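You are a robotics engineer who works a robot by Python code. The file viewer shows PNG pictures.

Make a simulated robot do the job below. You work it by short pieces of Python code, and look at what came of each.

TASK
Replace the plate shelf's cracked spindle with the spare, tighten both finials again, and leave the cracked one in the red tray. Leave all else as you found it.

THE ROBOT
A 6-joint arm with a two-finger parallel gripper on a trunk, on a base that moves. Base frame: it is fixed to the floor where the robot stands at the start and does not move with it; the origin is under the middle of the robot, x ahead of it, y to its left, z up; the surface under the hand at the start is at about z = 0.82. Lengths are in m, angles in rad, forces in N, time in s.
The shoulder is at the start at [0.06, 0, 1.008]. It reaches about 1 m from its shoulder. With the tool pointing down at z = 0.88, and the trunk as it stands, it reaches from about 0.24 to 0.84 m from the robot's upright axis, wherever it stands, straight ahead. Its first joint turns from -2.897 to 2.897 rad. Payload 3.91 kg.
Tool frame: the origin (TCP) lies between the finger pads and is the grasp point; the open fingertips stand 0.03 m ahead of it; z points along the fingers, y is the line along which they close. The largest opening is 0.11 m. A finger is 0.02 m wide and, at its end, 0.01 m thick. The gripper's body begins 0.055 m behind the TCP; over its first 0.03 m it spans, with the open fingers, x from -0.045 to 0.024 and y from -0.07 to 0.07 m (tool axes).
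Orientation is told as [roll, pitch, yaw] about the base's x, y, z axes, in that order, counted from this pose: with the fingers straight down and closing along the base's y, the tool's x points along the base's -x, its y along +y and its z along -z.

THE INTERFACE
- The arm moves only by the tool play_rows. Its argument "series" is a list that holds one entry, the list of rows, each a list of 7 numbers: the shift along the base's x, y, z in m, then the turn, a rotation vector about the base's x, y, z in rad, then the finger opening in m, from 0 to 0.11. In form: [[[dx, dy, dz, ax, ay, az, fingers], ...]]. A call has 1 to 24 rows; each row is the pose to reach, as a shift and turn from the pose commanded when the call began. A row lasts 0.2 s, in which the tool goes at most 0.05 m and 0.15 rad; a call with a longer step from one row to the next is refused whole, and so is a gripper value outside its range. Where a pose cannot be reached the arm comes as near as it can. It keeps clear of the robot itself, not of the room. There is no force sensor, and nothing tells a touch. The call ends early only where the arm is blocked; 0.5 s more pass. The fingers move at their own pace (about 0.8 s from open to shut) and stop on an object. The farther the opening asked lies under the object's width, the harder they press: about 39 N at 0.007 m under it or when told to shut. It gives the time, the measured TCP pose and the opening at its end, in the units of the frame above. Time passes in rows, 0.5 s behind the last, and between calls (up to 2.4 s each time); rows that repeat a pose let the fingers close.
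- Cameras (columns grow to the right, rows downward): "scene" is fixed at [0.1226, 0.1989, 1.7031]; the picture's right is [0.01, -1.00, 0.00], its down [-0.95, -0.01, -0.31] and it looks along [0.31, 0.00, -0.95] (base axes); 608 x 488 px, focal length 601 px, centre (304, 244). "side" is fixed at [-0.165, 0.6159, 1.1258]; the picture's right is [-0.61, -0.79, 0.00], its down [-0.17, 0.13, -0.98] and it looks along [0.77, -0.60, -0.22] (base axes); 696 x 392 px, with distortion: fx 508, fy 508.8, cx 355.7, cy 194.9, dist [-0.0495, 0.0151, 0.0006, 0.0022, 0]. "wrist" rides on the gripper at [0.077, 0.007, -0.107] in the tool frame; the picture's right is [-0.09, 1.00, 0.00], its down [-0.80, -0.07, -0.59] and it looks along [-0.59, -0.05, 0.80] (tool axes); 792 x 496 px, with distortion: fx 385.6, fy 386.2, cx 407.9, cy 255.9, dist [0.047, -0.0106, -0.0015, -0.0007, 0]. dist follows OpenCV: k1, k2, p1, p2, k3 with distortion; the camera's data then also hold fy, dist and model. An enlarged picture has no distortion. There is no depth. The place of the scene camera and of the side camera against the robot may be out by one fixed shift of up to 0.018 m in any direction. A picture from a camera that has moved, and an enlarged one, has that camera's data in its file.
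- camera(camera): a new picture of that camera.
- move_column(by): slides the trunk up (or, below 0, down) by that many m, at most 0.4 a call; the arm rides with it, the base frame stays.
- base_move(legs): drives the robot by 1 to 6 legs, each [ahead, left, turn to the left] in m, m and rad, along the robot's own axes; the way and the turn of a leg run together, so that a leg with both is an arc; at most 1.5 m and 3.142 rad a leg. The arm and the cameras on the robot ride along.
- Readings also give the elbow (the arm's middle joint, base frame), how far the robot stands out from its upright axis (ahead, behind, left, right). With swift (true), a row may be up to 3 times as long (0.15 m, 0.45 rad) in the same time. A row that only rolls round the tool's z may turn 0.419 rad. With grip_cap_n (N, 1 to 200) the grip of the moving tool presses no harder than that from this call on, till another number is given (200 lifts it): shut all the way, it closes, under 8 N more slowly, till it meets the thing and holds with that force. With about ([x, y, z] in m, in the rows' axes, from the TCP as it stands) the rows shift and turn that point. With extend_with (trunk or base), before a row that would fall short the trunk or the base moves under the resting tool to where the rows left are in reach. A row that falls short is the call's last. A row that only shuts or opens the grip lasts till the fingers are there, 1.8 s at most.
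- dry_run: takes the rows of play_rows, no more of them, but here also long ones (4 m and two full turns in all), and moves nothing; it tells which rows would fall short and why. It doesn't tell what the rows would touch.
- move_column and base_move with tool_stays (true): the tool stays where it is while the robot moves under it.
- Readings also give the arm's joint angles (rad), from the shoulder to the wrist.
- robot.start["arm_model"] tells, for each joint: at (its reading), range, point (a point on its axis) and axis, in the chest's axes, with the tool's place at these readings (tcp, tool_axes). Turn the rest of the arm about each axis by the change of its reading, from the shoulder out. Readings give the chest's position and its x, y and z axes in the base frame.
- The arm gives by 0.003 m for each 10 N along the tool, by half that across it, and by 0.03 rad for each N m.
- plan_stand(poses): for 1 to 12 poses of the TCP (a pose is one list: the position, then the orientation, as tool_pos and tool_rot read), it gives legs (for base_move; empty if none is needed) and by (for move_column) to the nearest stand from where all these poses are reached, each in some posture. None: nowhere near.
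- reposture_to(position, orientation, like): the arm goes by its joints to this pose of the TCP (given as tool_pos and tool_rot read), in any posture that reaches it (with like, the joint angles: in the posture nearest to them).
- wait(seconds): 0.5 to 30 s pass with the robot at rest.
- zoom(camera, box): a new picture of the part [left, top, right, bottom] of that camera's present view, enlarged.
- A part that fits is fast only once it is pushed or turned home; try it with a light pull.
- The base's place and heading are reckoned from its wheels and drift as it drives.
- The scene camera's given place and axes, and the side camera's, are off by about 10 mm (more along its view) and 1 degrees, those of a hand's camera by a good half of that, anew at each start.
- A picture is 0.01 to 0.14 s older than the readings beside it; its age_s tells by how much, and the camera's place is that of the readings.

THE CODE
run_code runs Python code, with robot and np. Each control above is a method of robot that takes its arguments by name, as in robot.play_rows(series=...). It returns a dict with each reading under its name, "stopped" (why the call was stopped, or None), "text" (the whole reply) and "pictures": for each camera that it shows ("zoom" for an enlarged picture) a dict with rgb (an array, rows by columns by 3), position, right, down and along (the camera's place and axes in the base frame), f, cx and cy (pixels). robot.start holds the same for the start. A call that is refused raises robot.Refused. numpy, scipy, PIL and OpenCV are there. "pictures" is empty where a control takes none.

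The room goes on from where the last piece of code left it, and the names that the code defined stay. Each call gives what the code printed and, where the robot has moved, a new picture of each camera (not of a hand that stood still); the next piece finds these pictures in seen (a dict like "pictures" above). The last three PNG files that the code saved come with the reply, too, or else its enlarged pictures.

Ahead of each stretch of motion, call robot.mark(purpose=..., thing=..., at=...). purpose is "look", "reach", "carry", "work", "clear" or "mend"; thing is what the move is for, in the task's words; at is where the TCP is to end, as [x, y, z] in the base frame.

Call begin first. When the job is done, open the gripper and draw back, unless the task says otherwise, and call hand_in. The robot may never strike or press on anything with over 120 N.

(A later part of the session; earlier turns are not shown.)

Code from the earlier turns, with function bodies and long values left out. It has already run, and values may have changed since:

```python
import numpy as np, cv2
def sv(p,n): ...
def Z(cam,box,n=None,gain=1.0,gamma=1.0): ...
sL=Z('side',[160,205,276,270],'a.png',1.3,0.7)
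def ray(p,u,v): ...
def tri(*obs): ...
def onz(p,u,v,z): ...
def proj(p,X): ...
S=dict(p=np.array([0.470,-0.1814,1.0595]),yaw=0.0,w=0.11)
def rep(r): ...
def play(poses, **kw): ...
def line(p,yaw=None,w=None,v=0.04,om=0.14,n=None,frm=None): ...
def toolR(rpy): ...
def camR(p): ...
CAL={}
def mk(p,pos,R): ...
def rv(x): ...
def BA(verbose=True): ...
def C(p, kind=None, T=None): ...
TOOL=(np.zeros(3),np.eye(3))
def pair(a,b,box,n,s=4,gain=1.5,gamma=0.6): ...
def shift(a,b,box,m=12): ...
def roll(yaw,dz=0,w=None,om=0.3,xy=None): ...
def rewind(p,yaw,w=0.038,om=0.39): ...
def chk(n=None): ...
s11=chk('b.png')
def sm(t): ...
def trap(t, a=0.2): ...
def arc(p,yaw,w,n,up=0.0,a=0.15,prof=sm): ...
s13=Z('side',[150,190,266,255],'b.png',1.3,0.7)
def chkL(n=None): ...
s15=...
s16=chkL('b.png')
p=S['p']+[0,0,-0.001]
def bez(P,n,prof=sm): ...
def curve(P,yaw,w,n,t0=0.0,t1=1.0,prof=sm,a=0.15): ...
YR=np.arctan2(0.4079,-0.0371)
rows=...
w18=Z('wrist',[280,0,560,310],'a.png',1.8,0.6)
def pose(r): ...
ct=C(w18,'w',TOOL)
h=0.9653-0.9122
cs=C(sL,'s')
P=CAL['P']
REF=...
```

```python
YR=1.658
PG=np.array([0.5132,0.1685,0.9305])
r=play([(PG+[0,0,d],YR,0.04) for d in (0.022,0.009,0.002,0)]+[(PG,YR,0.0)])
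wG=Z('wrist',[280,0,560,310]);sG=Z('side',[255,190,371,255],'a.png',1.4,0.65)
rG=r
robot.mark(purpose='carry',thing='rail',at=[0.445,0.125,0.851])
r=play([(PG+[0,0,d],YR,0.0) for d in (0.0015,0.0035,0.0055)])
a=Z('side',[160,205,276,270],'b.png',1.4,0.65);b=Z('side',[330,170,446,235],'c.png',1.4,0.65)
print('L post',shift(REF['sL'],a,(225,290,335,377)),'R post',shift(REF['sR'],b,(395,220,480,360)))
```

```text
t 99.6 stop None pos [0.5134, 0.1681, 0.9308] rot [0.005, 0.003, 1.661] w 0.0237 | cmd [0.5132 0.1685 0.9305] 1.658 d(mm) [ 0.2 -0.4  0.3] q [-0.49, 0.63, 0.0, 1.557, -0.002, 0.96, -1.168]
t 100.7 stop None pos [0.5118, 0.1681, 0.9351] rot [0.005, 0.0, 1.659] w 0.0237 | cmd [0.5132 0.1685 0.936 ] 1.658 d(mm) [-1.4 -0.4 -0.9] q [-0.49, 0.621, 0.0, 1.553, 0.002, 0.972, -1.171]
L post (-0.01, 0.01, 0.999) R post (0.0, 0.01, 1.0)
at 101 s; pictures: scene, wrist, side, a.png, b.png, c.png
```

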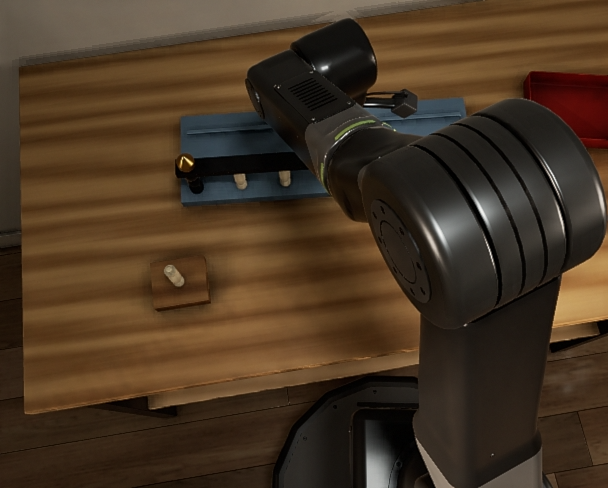

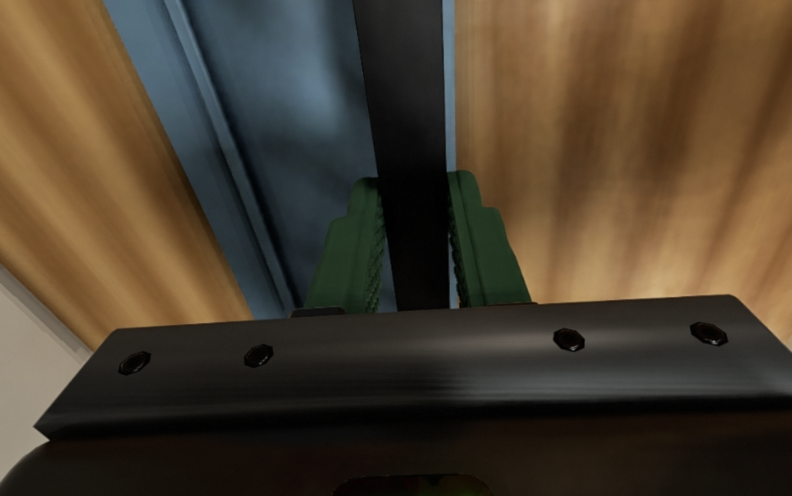

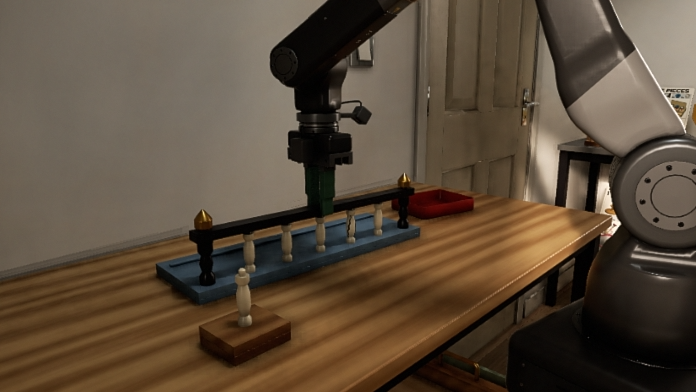

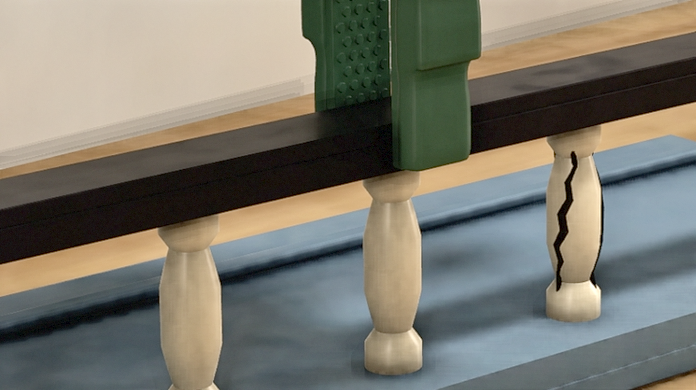

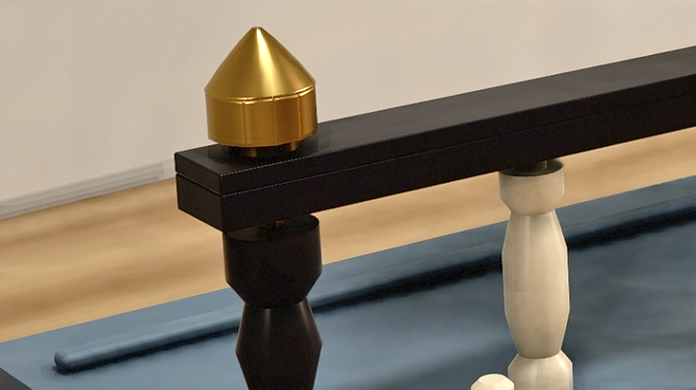

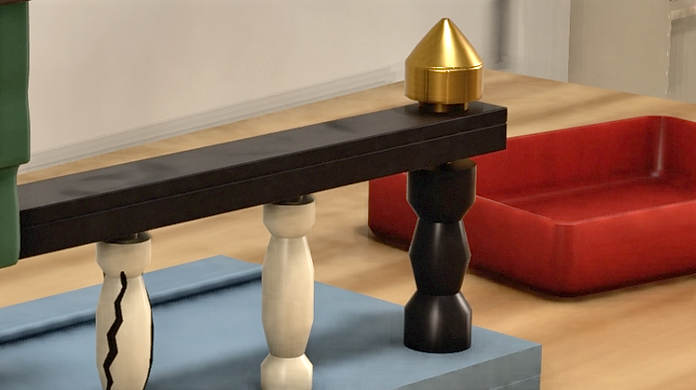

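```python
r=play([(PG+[0,0,d],YR,0.0) for d in (0.007,0.009)])
a=Z('side',[160,205,276,270],'b.png',1.4,0.65);b=Z('side',[330,170,446,235],'c.png',1.4,0.65)
print('L post',shift(REF['sL'],a,(225,290,335,377)),'R post',shift(REF['sR'],b,(395,220,480,360)),'R fin',shift(REF['sR'],b,(395,35,490,100),30))
```

```text
t 101.3 stop None pos [0.5122, 0.1678, 0.9392] rot [-0.002, -0.006, 1.661] w 0.0237 | cmd [0.5132 0.1685 0.9395] 1.658 d(mm) [-1.  -0.7 -0.3] q [-0.489, 0.613, 0.0, 1.555, 0.007, 0.967, -1.176]
L post (-0.03, 0.0, 0.999) R post (0.01, 0.01, 1.0) R fin (0.01, -0.01, 0.999)
at 101 s; pictures: scene, wrist, side, b.png, c.png
```

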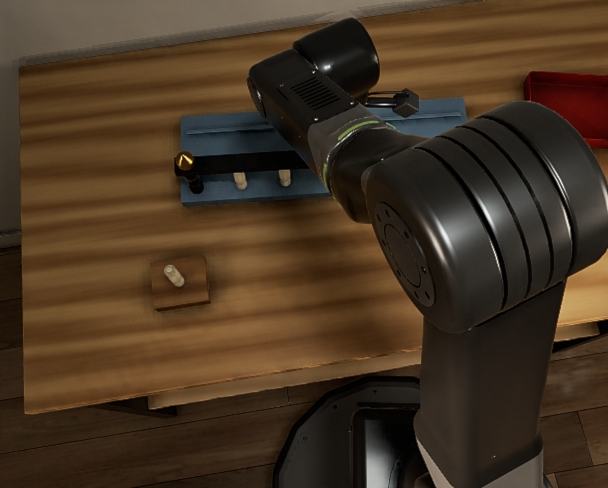

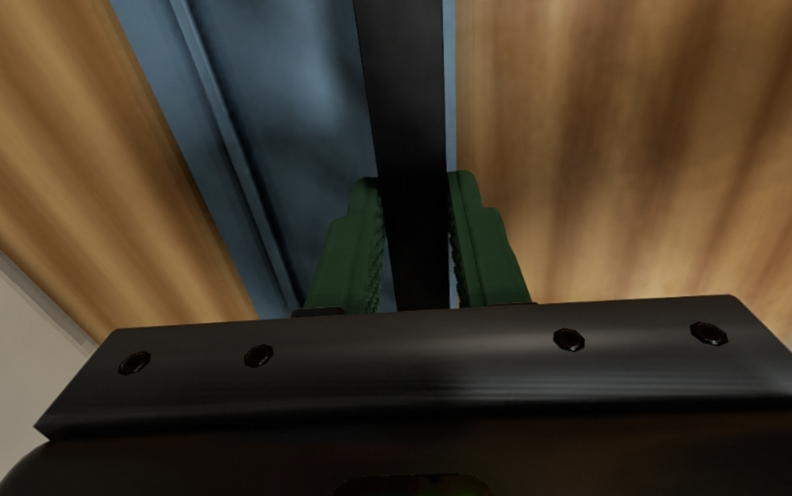

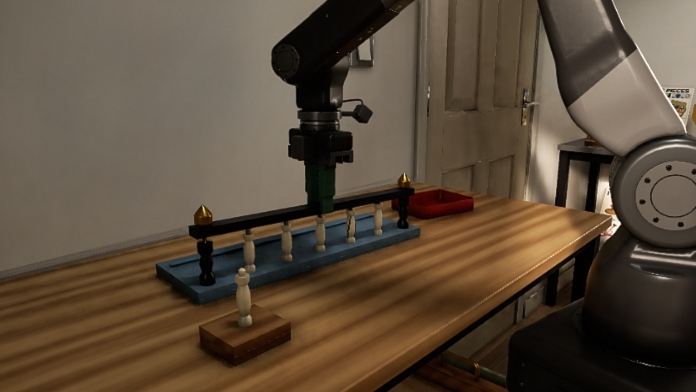

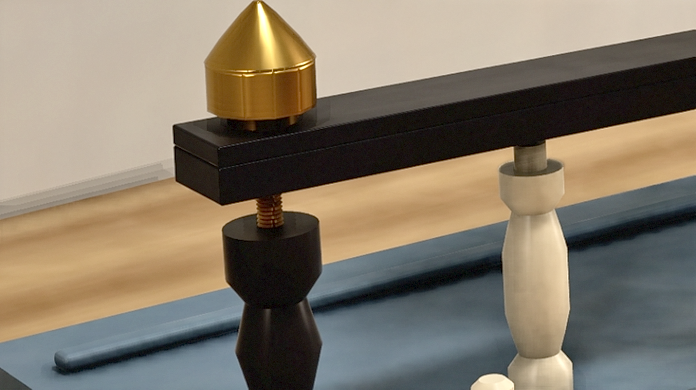

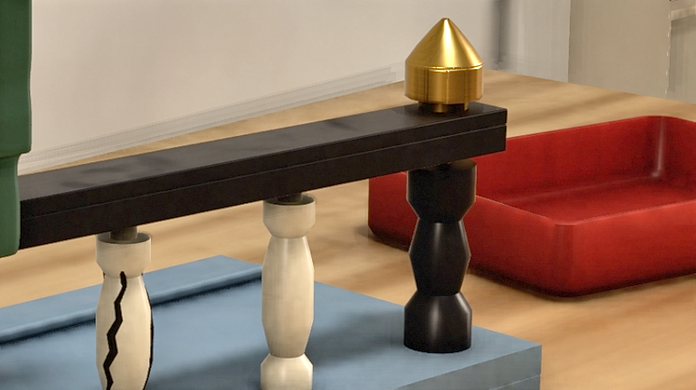

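```python
sUp=a
robot.mark(purpose='mend',thing='rail',at=list(PG))
r=play([(PG+[0,0,d],YR,0.0) for d in (0.007,0.0045,0.002,0.0,-0.0008)])
a=Z('side',[160,205,276,270],'b.png',1.4,0.65);b=Z('side',[330,170,446,235],'c.png',1.4,0.65)
print('L post',shift(REF['sL'],a,(225,290,335,377)),'L rail',shift(REF['sL'],a,(160,180,300,260),20),'R post',shift(REF['sR'],b,(395,220,480,360)),'R rail',shift(REF['sR'],b,(470,105,520,170),20))
pair(sUp,a,(190,130,350,290),'a.png',3,2.2,0.6)
```

```text
t 102.5 stop None pos [0.5113, 0.167, 0.9305] rot [-0.003, 0.006, 1.658] w 0.0237 | cmd [0.5132 0.1685 0.9297] 1.658 d(mm) [-1.9 -1.5  0.8] q [-0.492, 0.628, 0.0, 1.56, -0.009, 0.953, -1.162]
L post (0.02, 0.04, 0.998) L rail (1.8, -0.9, 0.998) R post (0.0, 0.01, 1.0) R rail (2.5, -0.08, 0.998)
at 102 s; pictures: scene, wrist, side, b.png, c.png, a.png
```

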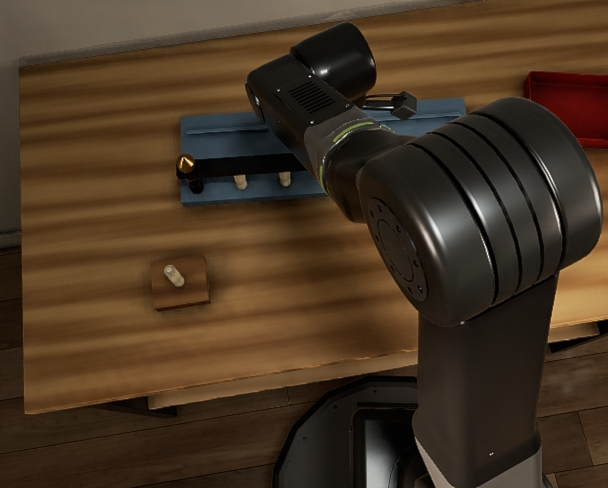

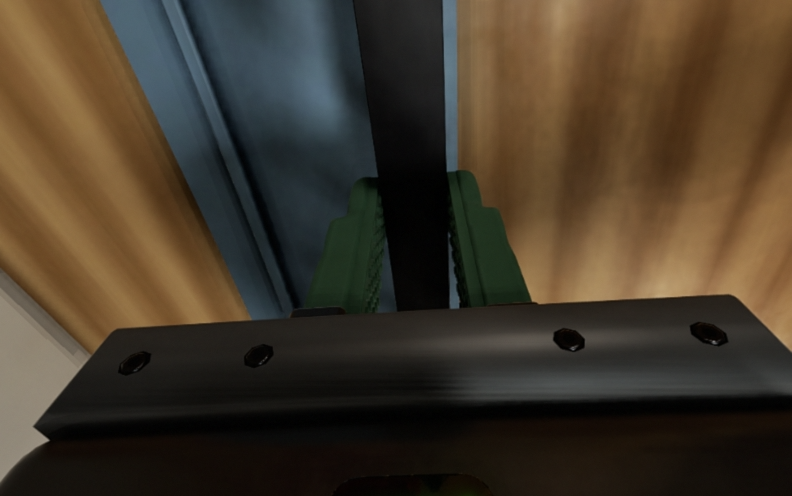

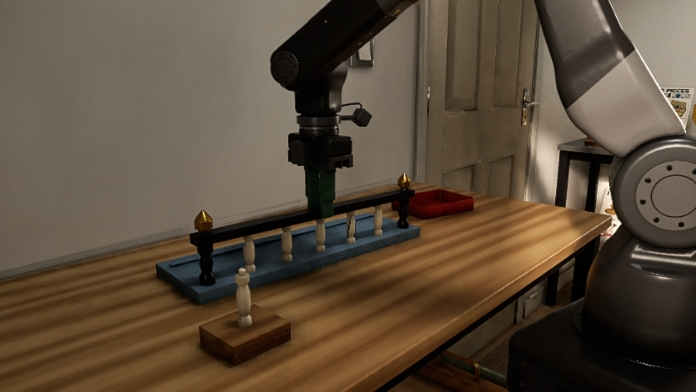

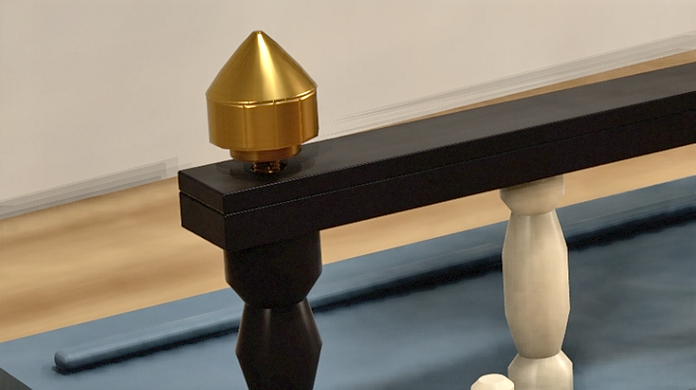

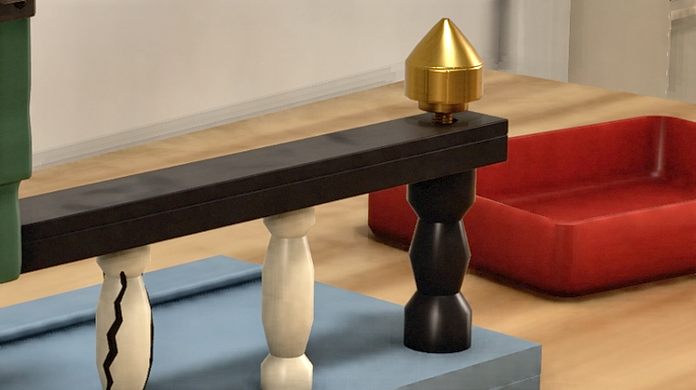

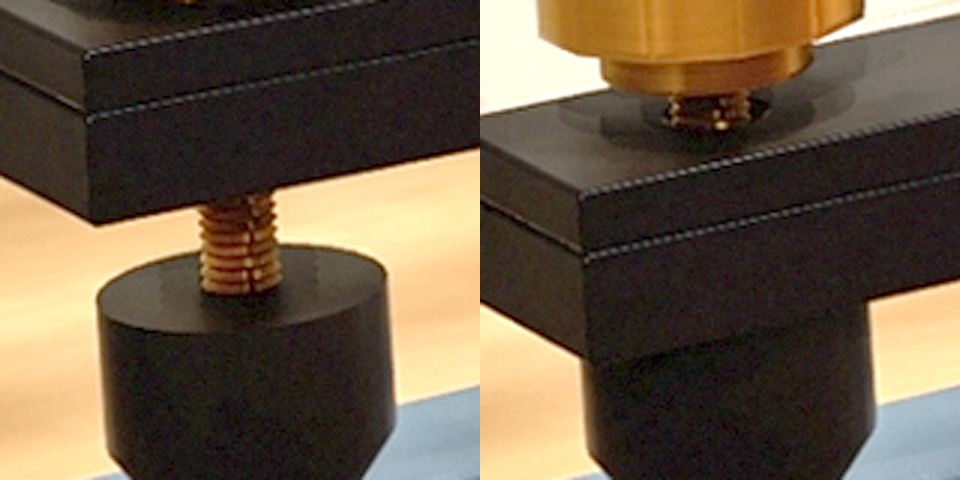

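```python
robot.mark(purpose='mend',thing='right finial',at=[0.5316,-0.0355,0.9445])
p=S['p'].copy()
r=play([(p,YR,0.044),(p+[0,0,0.008],YR,0.044),(p+[0,0,0.022],YR,0.044)])
T=np.array([0.5317,-0.0357,0.9445])
rows=curve([[p[0],p[1],1.02],[p[0],p[1],1.01],[T[0],T[1],1.03],[T[0],T[1],1.02],[T[0],T[1],0.975]],-1.2,0.044,22,prof=lambda t:trap(t,0.25),a=0.1)
for q in rows[-7:]: print(q[0].round(3),round(q[1],2))
r=play(rows)
w19=Z('wrist',[330,110,510,225],'a.png',1.8,0.6)
print(proj(C(w19,'w',TOOL),[0,0,0.975-0.9447]))
```

```text
t 104.1 stop None pos [0.5128, 0.1664, 0.9527] rot [-0.002, -0.003, 1.66] w 0.0438 | cmd [0.5132 0.1685 0.9517] 1.658 d(mm) [-0.4 -2.1  1. ] q [-0.487, 0.593, 0.0, 1.539, 0.0, 1.007, -1.173]
[ 0.529 -0.008  1.013] -0.49
[ 0.531 -0.023  1.007] -0.64
[ 0.531 -0.032  0.998] -0.78
[ 0.532 -0.035  0.988] -0.93
[ 0.532 -0.036  0.981] -1.07
[ 0.532 -0.036  0.976] -1.17
[ 0.532 -0.036  0.975] -1.2
t 109.4 stop None pos [0.5313, -0.0338, 0.9748] rot [-0.001, -0.002, -1.199] w 0.0438 | cmd [ 0.5317 -0.0357  0.975 ] -1.2 d(mm) [-0.4  1.9 -0.2] q [-0.065, 0.543, 0.0, 1.545, -0.002, 1.052, 1.264]
[374.64002322 375.44695046]
at 109 s; pictures: scene, wrist, side, a.png
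```

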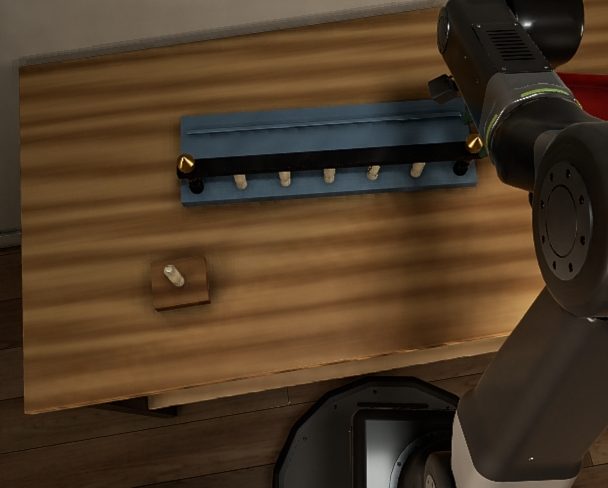

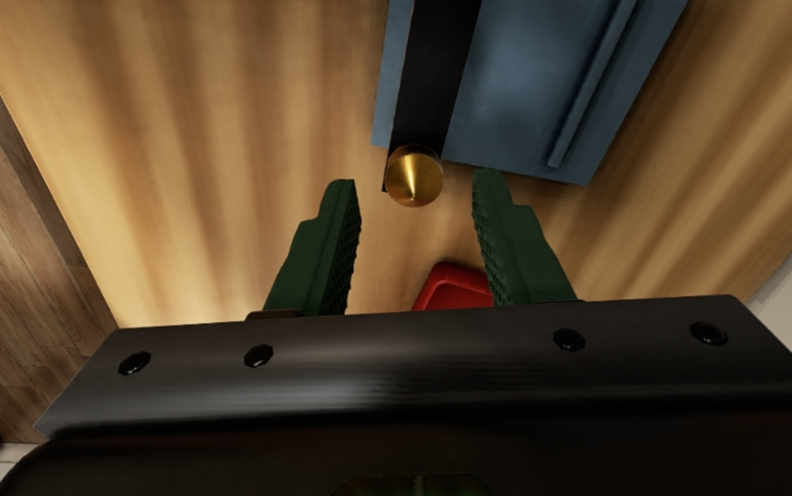

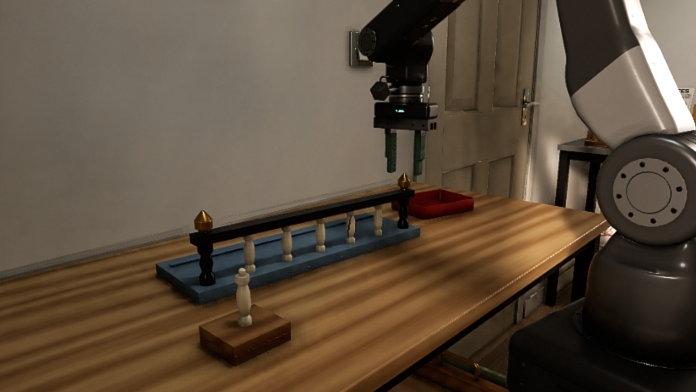

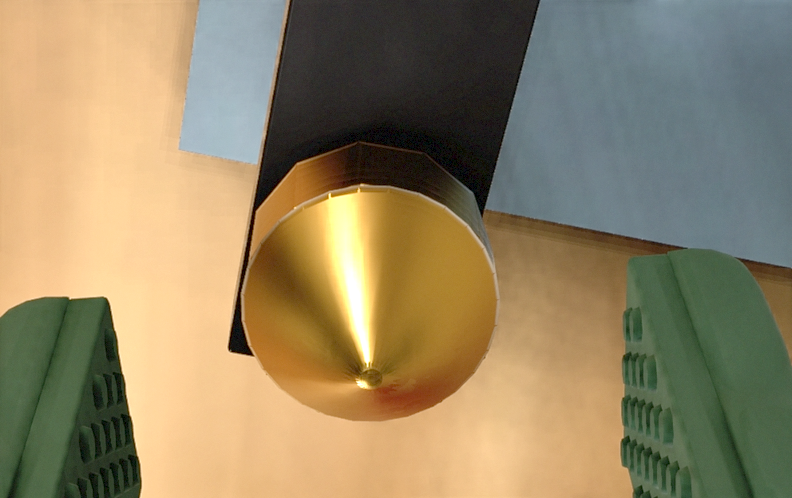

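```python
T=np.array([0.5315,-0.0357,0.9447])
rows=[(T+[0,0,d],-1.2,0.038) for d in (0.018,0.006,0.0)]+[(T,-1.2,0.0),(T,-1.05,0.0)]+line(T+[0,0,0.003],1.2,0.0,om=0.3,frm=(T,-1.05,0.0))
r=play(rows)
s20=chk('b.png')
w20=Z('wrist',[330,150,510,265],'a.png',1.8,0.6)
```

```text
t 113.0 stop None pos [0.5317, -0.0361, 0.9464] rot [-0.001, 0.005, 1.198] w 0.0242 | cmd [ 0.5315 -0.0357  0.9477] 1.2 d(mm) [ 0.2 -0.4 -1.3] q [-0.063, 0.585, 0.0, 1.576, -0.007, 0.981, -1.131]
post (0.82, 0.36, 0.937) spindle (0.77, 0.41, 0.996) fin (33.24, -17.56, 0.487)
at 113 s; pictures: scene, wrist, side, b.png, a.png
```

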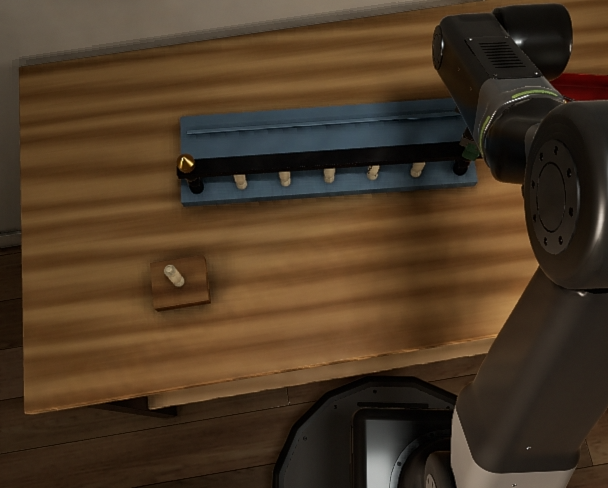

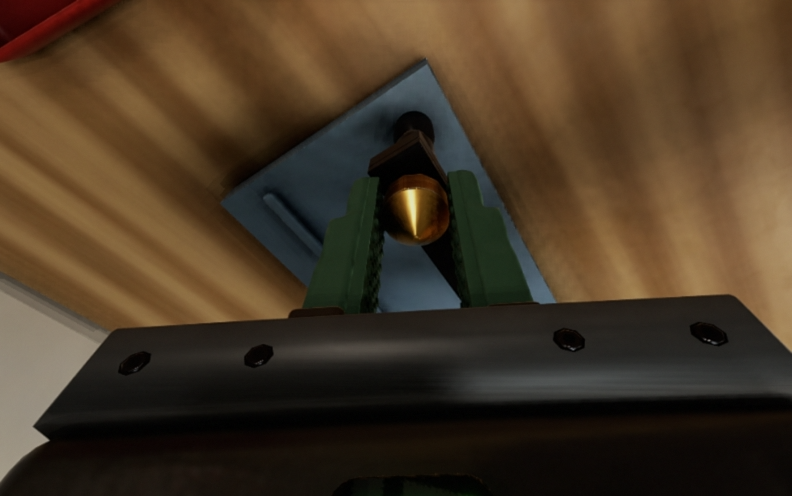

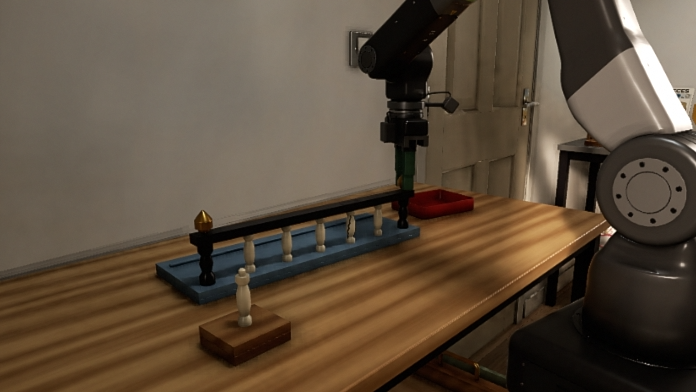

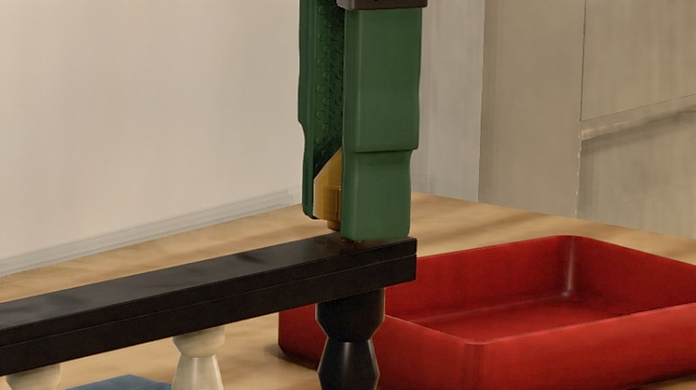

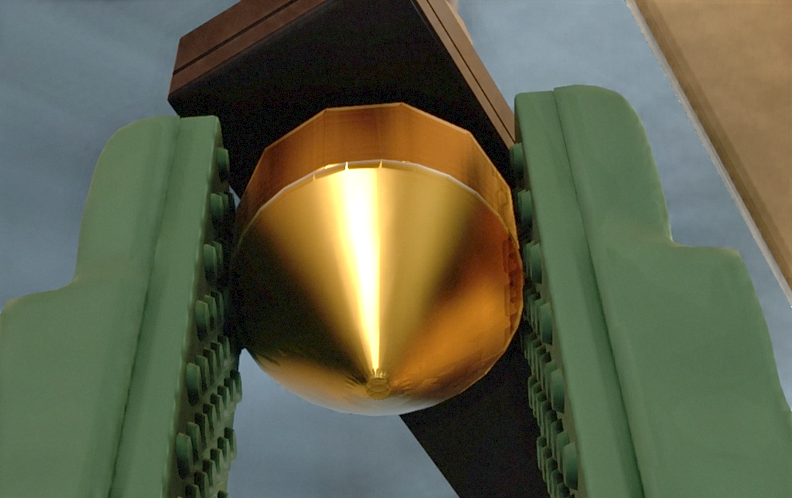

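```python
pair(s11,s20,(295,125,425,270),'a.png',4,2.0,0.6)
```

```text
at 113 s; pictures: a.png
```

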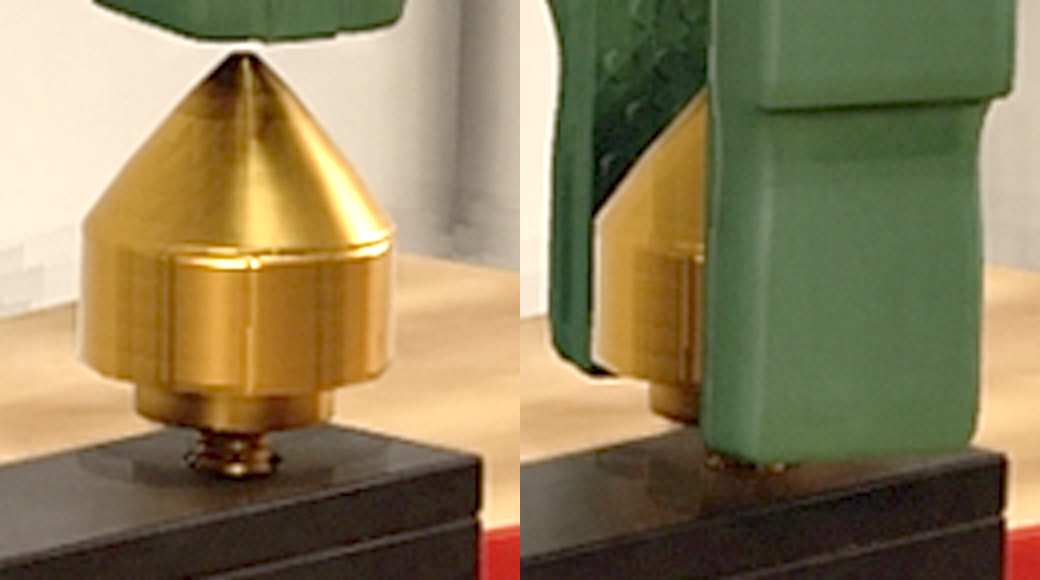

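```python
cs=C(s20,'s');print(proj(cs,[0.5315,-0.0357,0.94])-proj(cs,[0.5315,-0.0357,0.941]))
cs=C(s13,'s');print(proj(cs,[0.4944,0.372,0.94])-proj(cs,[0.4944,0.372,0.941]))
r=play(roll(2.89,0.0008,om=0.25))
s21=chk('b.png')
w21=Z('wrist',[330,150,510,265],'c.png',1.8,0.6)
pair(s11,s21,(295,115,425,260),'a.png',4,2.0,0.6)
```

```text
[-0.08532491  3.12204594]
[0.27998354 4.21254881]
t 114.7 stop None pos [0.5307, -0.0359, 0.9476] rot [0.001, -0.004, 2.886] w 0.0238 | cmd [ 0.5315 -0.0357  0.9485] 2.89 d(mm) [-0.8 -0.2 -0.9] q [-0.061, 0.583, 0.0, 1.573, 0.002, 0.988, -2.824]
post (2.47, 0.86, 0.947) spindle (1.85, 0.94, 0.996) fin (2.94, -8.93, 0.991)
at 115 s; pictures: scene, wrist, side, b.png, c.png, a.png
```

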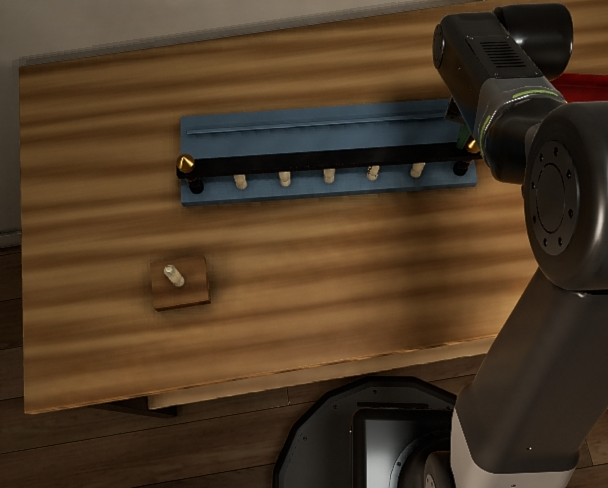

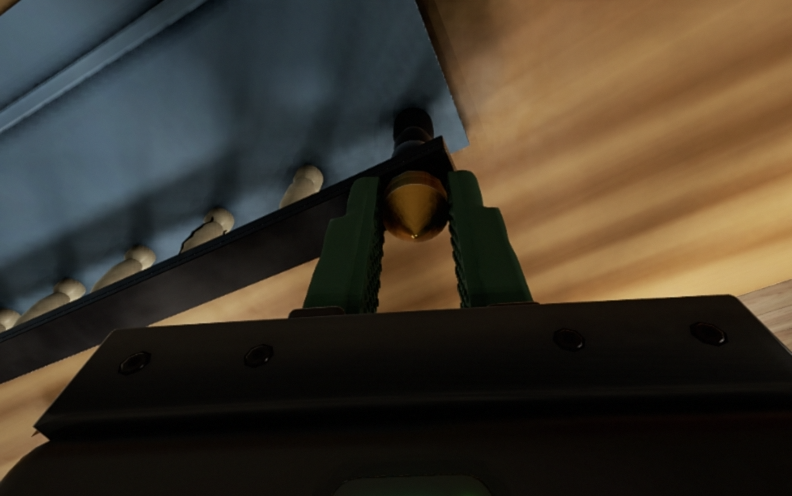

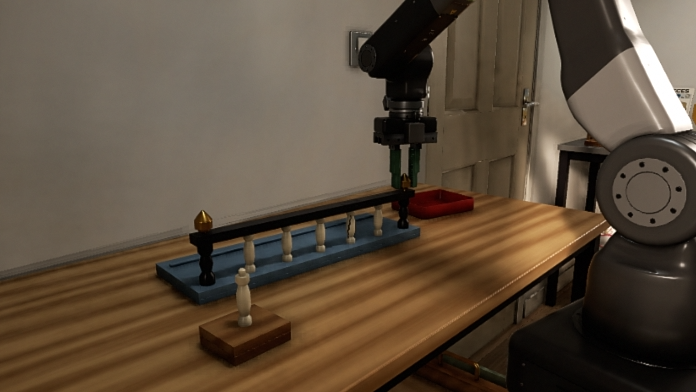

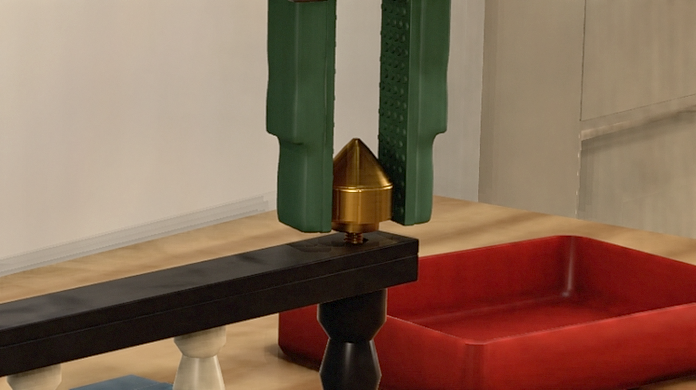

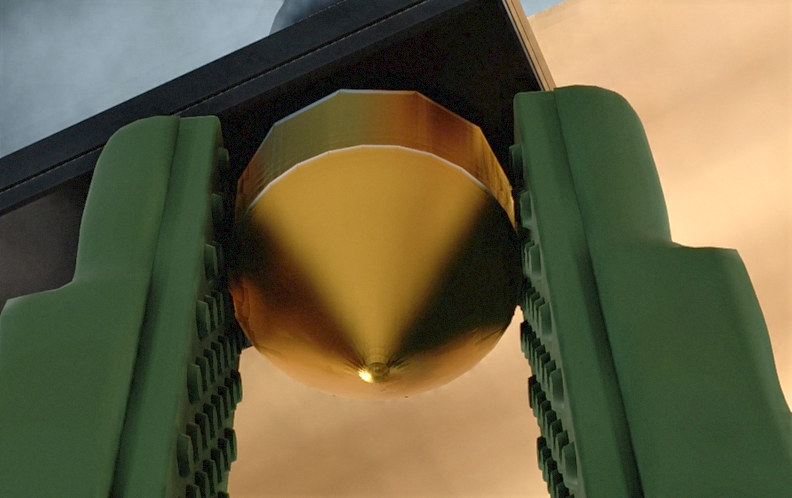

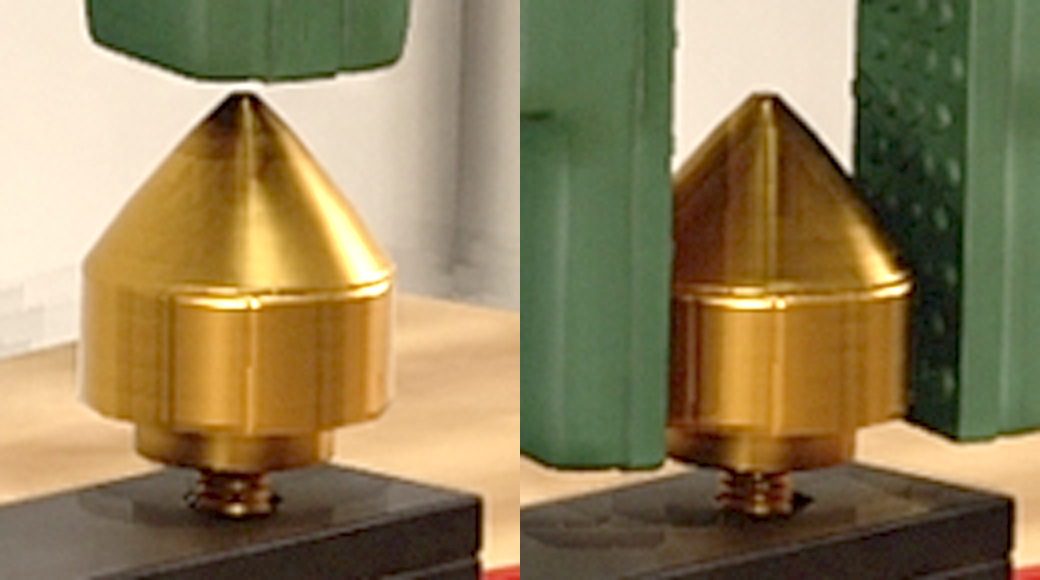

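```python
p=S['p'].copy()
r=play([(p+[0,0,d],2.89,0.0) for d in (0.001,0.002,0.003)])
s22=chk('b.png')
w22=Z('wrist',[330,150,510,265],'c.png',1.8,0.6)
pair(s21,s22,(295,115,425,260),'a.png',4,2.0,0.6)
```

```text
t 115.5 stop None pos [0.5316, -0.0363, 0.9512] rot [0.002, -0.004, 2.886] w 0.0239 | cmd [ 0.5315 -0.0357  0.9515] 2.89 d(mm) [ 0.1 -0.6 -0.3] q [-0.063, 0.578, 0.0, 1.569, 0.0, 0.997, -2.822]
post (2.47, 0.86, 0.947) spindle (1.85, 0.94, 0.996) fin (3.95, -18.44, 0.988)
at 116 s; pictures: scene, wrist, side, b.png, c.png, a.png
```

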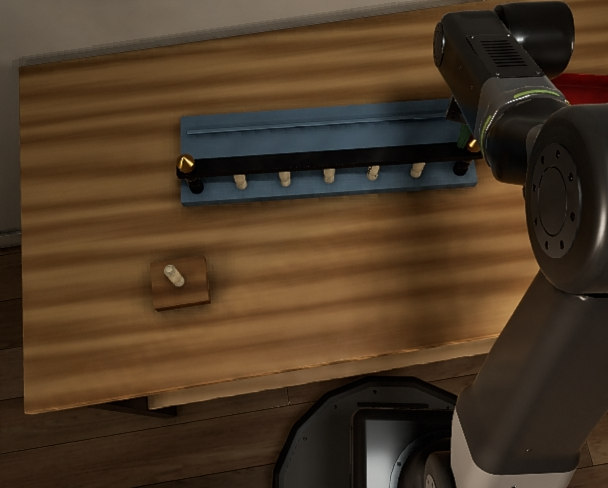

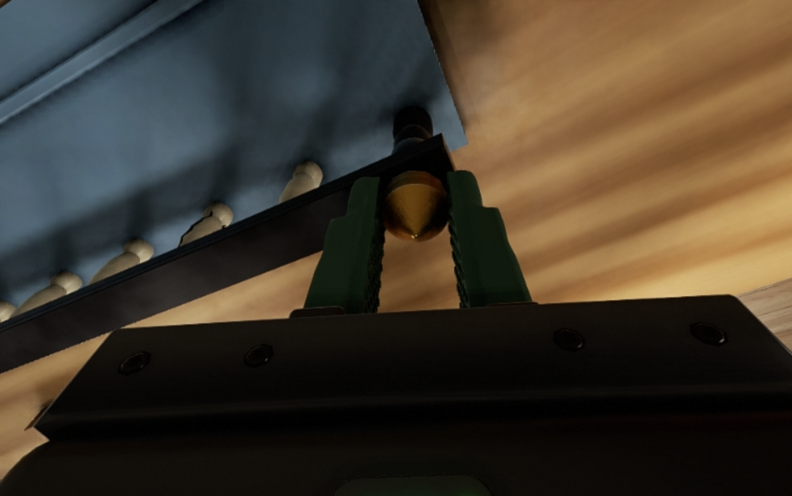

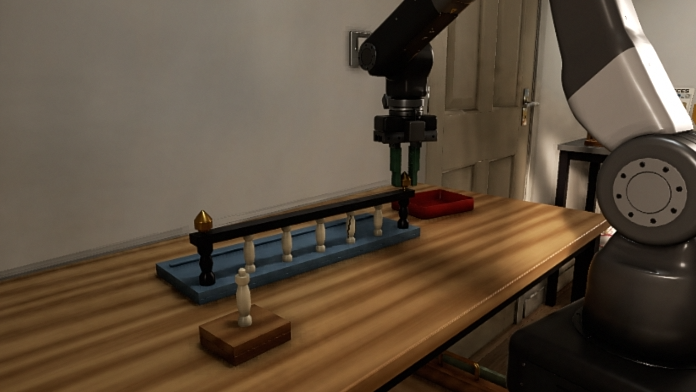

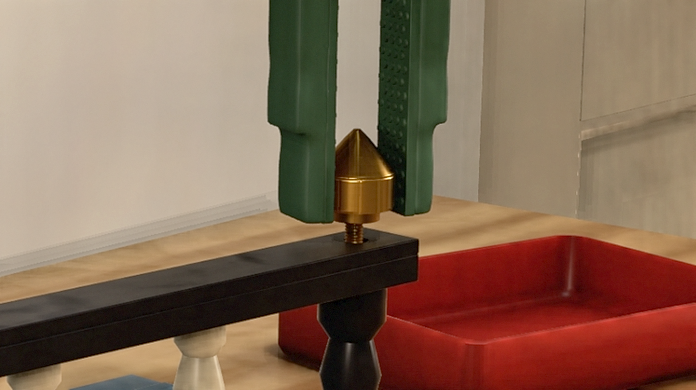

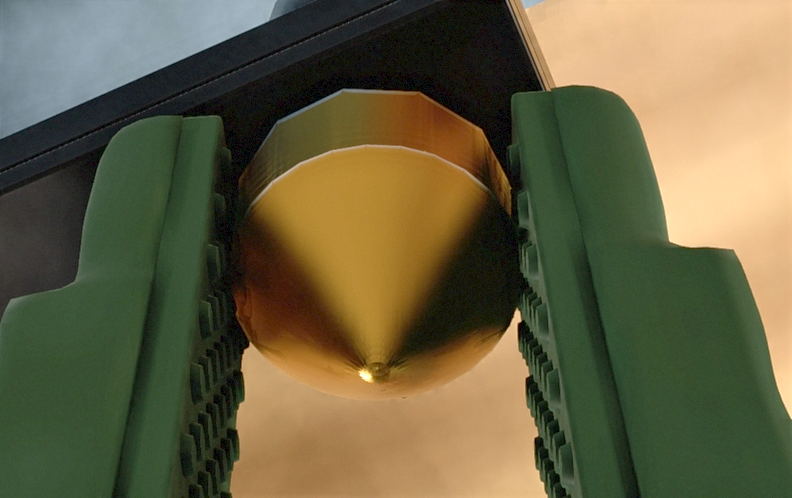

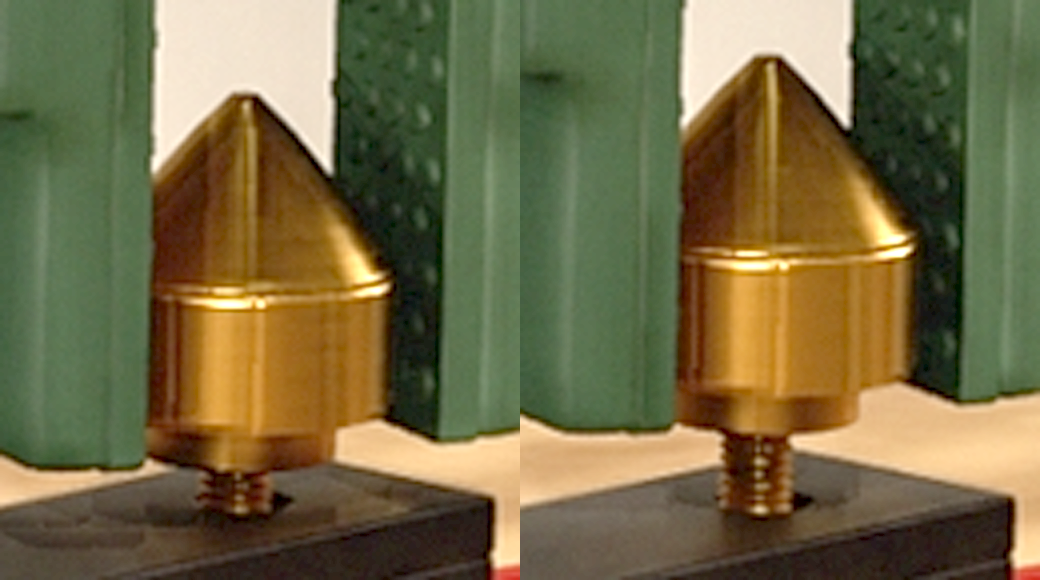

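```python
robot.mark(purpose='carry',thing='right finial',at=[0.46,-0.15,0.853])
p=S['p'].copy()
r=play([(p+[0,0,d],2.89,0.0) for d in (0.0015,0.003,0.0045,0.006)])
s23=chk('b.png')
w23=Z('wrist',[330,150,510,265],'c.png',1.8,0.6)
pair(s22,s23,(295,95,425,260),'a.png',4,2.0,0.6)
```

```text
t 116.6 stop None pos [0.5307, -0.0356, 0.9581] rot [0.002, -0.004, 2.886] w 0.0239 | cmd [ 0.5315 -0.0357  0.9575] 2.89 d(mm) [-0.8  0.1  0.6] q [-0.061, 0.567, 0.0, 1.562, 0.0, 1.014, -2.822]
post (2.45, 0.86, 0.948) spindle (1.86, 0.93, 0.996) fin (4.4, -37.86, 0.989)
at 117 s; pictures: scene, wrist, side, b.png, c.png, a.png
```

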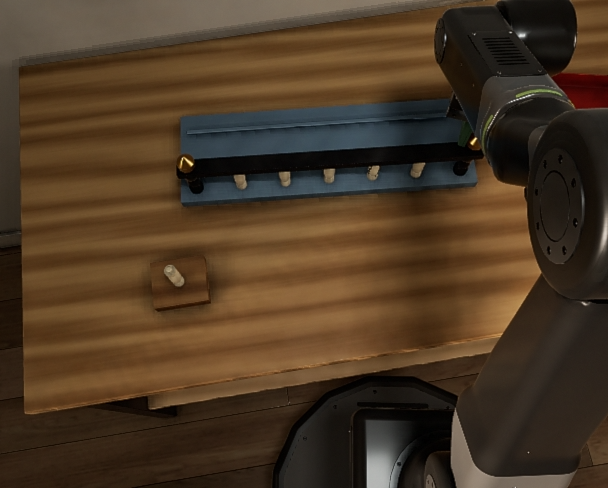

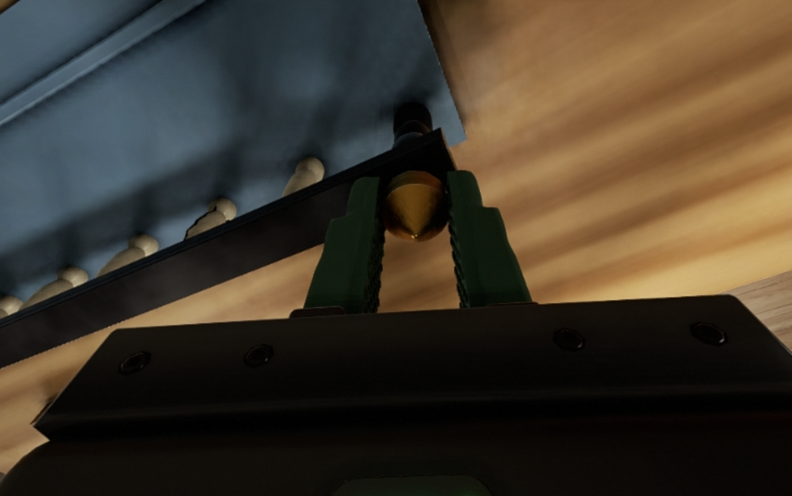

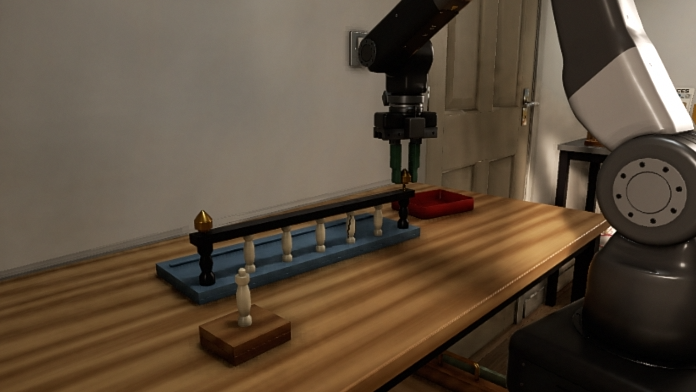

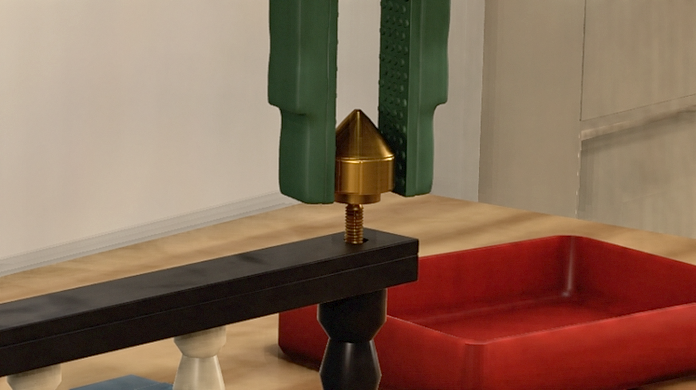

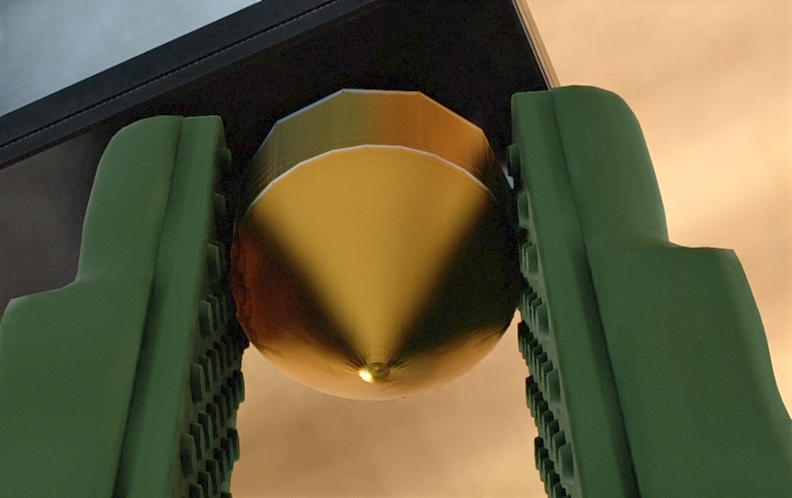

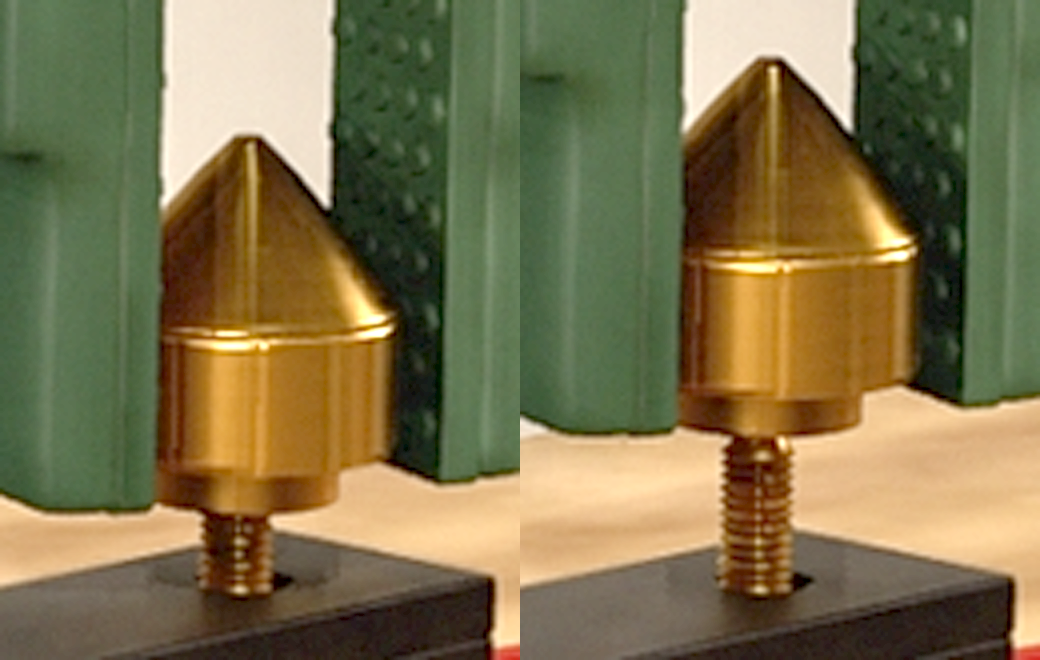

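```python
studR_pic=s23
FR=np.array([0.455,-0.150,0.8526]);p=S['p'].copy()
rows=curve([p+[0,0,0.035],p+[0,0,0.03],[FR[0],FR[1],1.0],[FR[0],FR[1],0.95],FR+[0,0,0.008]],2.89,0.0,12,prof=lambda t:trap(t,0.35))
rows+=[(FR+[0,0,0.003],2.89,0.0),(FR,2.89,0.0)]
for q in rows: print(q[0].round(3))
r=play(rows)
w24=Z('wrist',[330,150,510,265],'c.png',1.8,0.6)
u=proj(C(seen['side'] if False else robot.camera(camera='side')['pictures']['side'],'s'),[FR[0],FR[1],0.835]);print(u)
s24=Z('side',[int(u[0])-58,int(u[1])-35,int(u[0])+58,int(u[1])+30],'b.png',1.5,0.65)
```

```text
[ 0.531 -0.036  0.961]
[ 0.531 -0.037  0.972]
[ 0.523 -0.048  0.983]
[ 0.509 -0.07   0.985]
[ 0.492 -0.095  0.981]
[ 0.476 -0.119  0.969]
[ 0.464 -0.137  0.948]
[ 0.457 -0.147  0.919]
[ 0.455 -0.149  0.894]
[ 0.455 -0.15   0.875]
[ 0.455 -0.15   0.864]
[ 0.455 -0.15   0.861]
[ 0.455 -0.15   0.856]
[ 0.455 -0.15   0.853]
t 118.3 stop None pos [0.4718, -0.1248, 0.962] rot [0.008, 0.0, 2.879] w 0.0239 | cmd [ 0.455  -0.15    0.8526] 2.89 d(mm) [ 16.8  25.2 109.4] q [0.138, 0.48, 0.0, 1.693, -0.009, 0.969, -3.011]
[472.47152199 228.4254643 ]
at 118 s; pictures: scene, wrist, side, c.png, b.png
```

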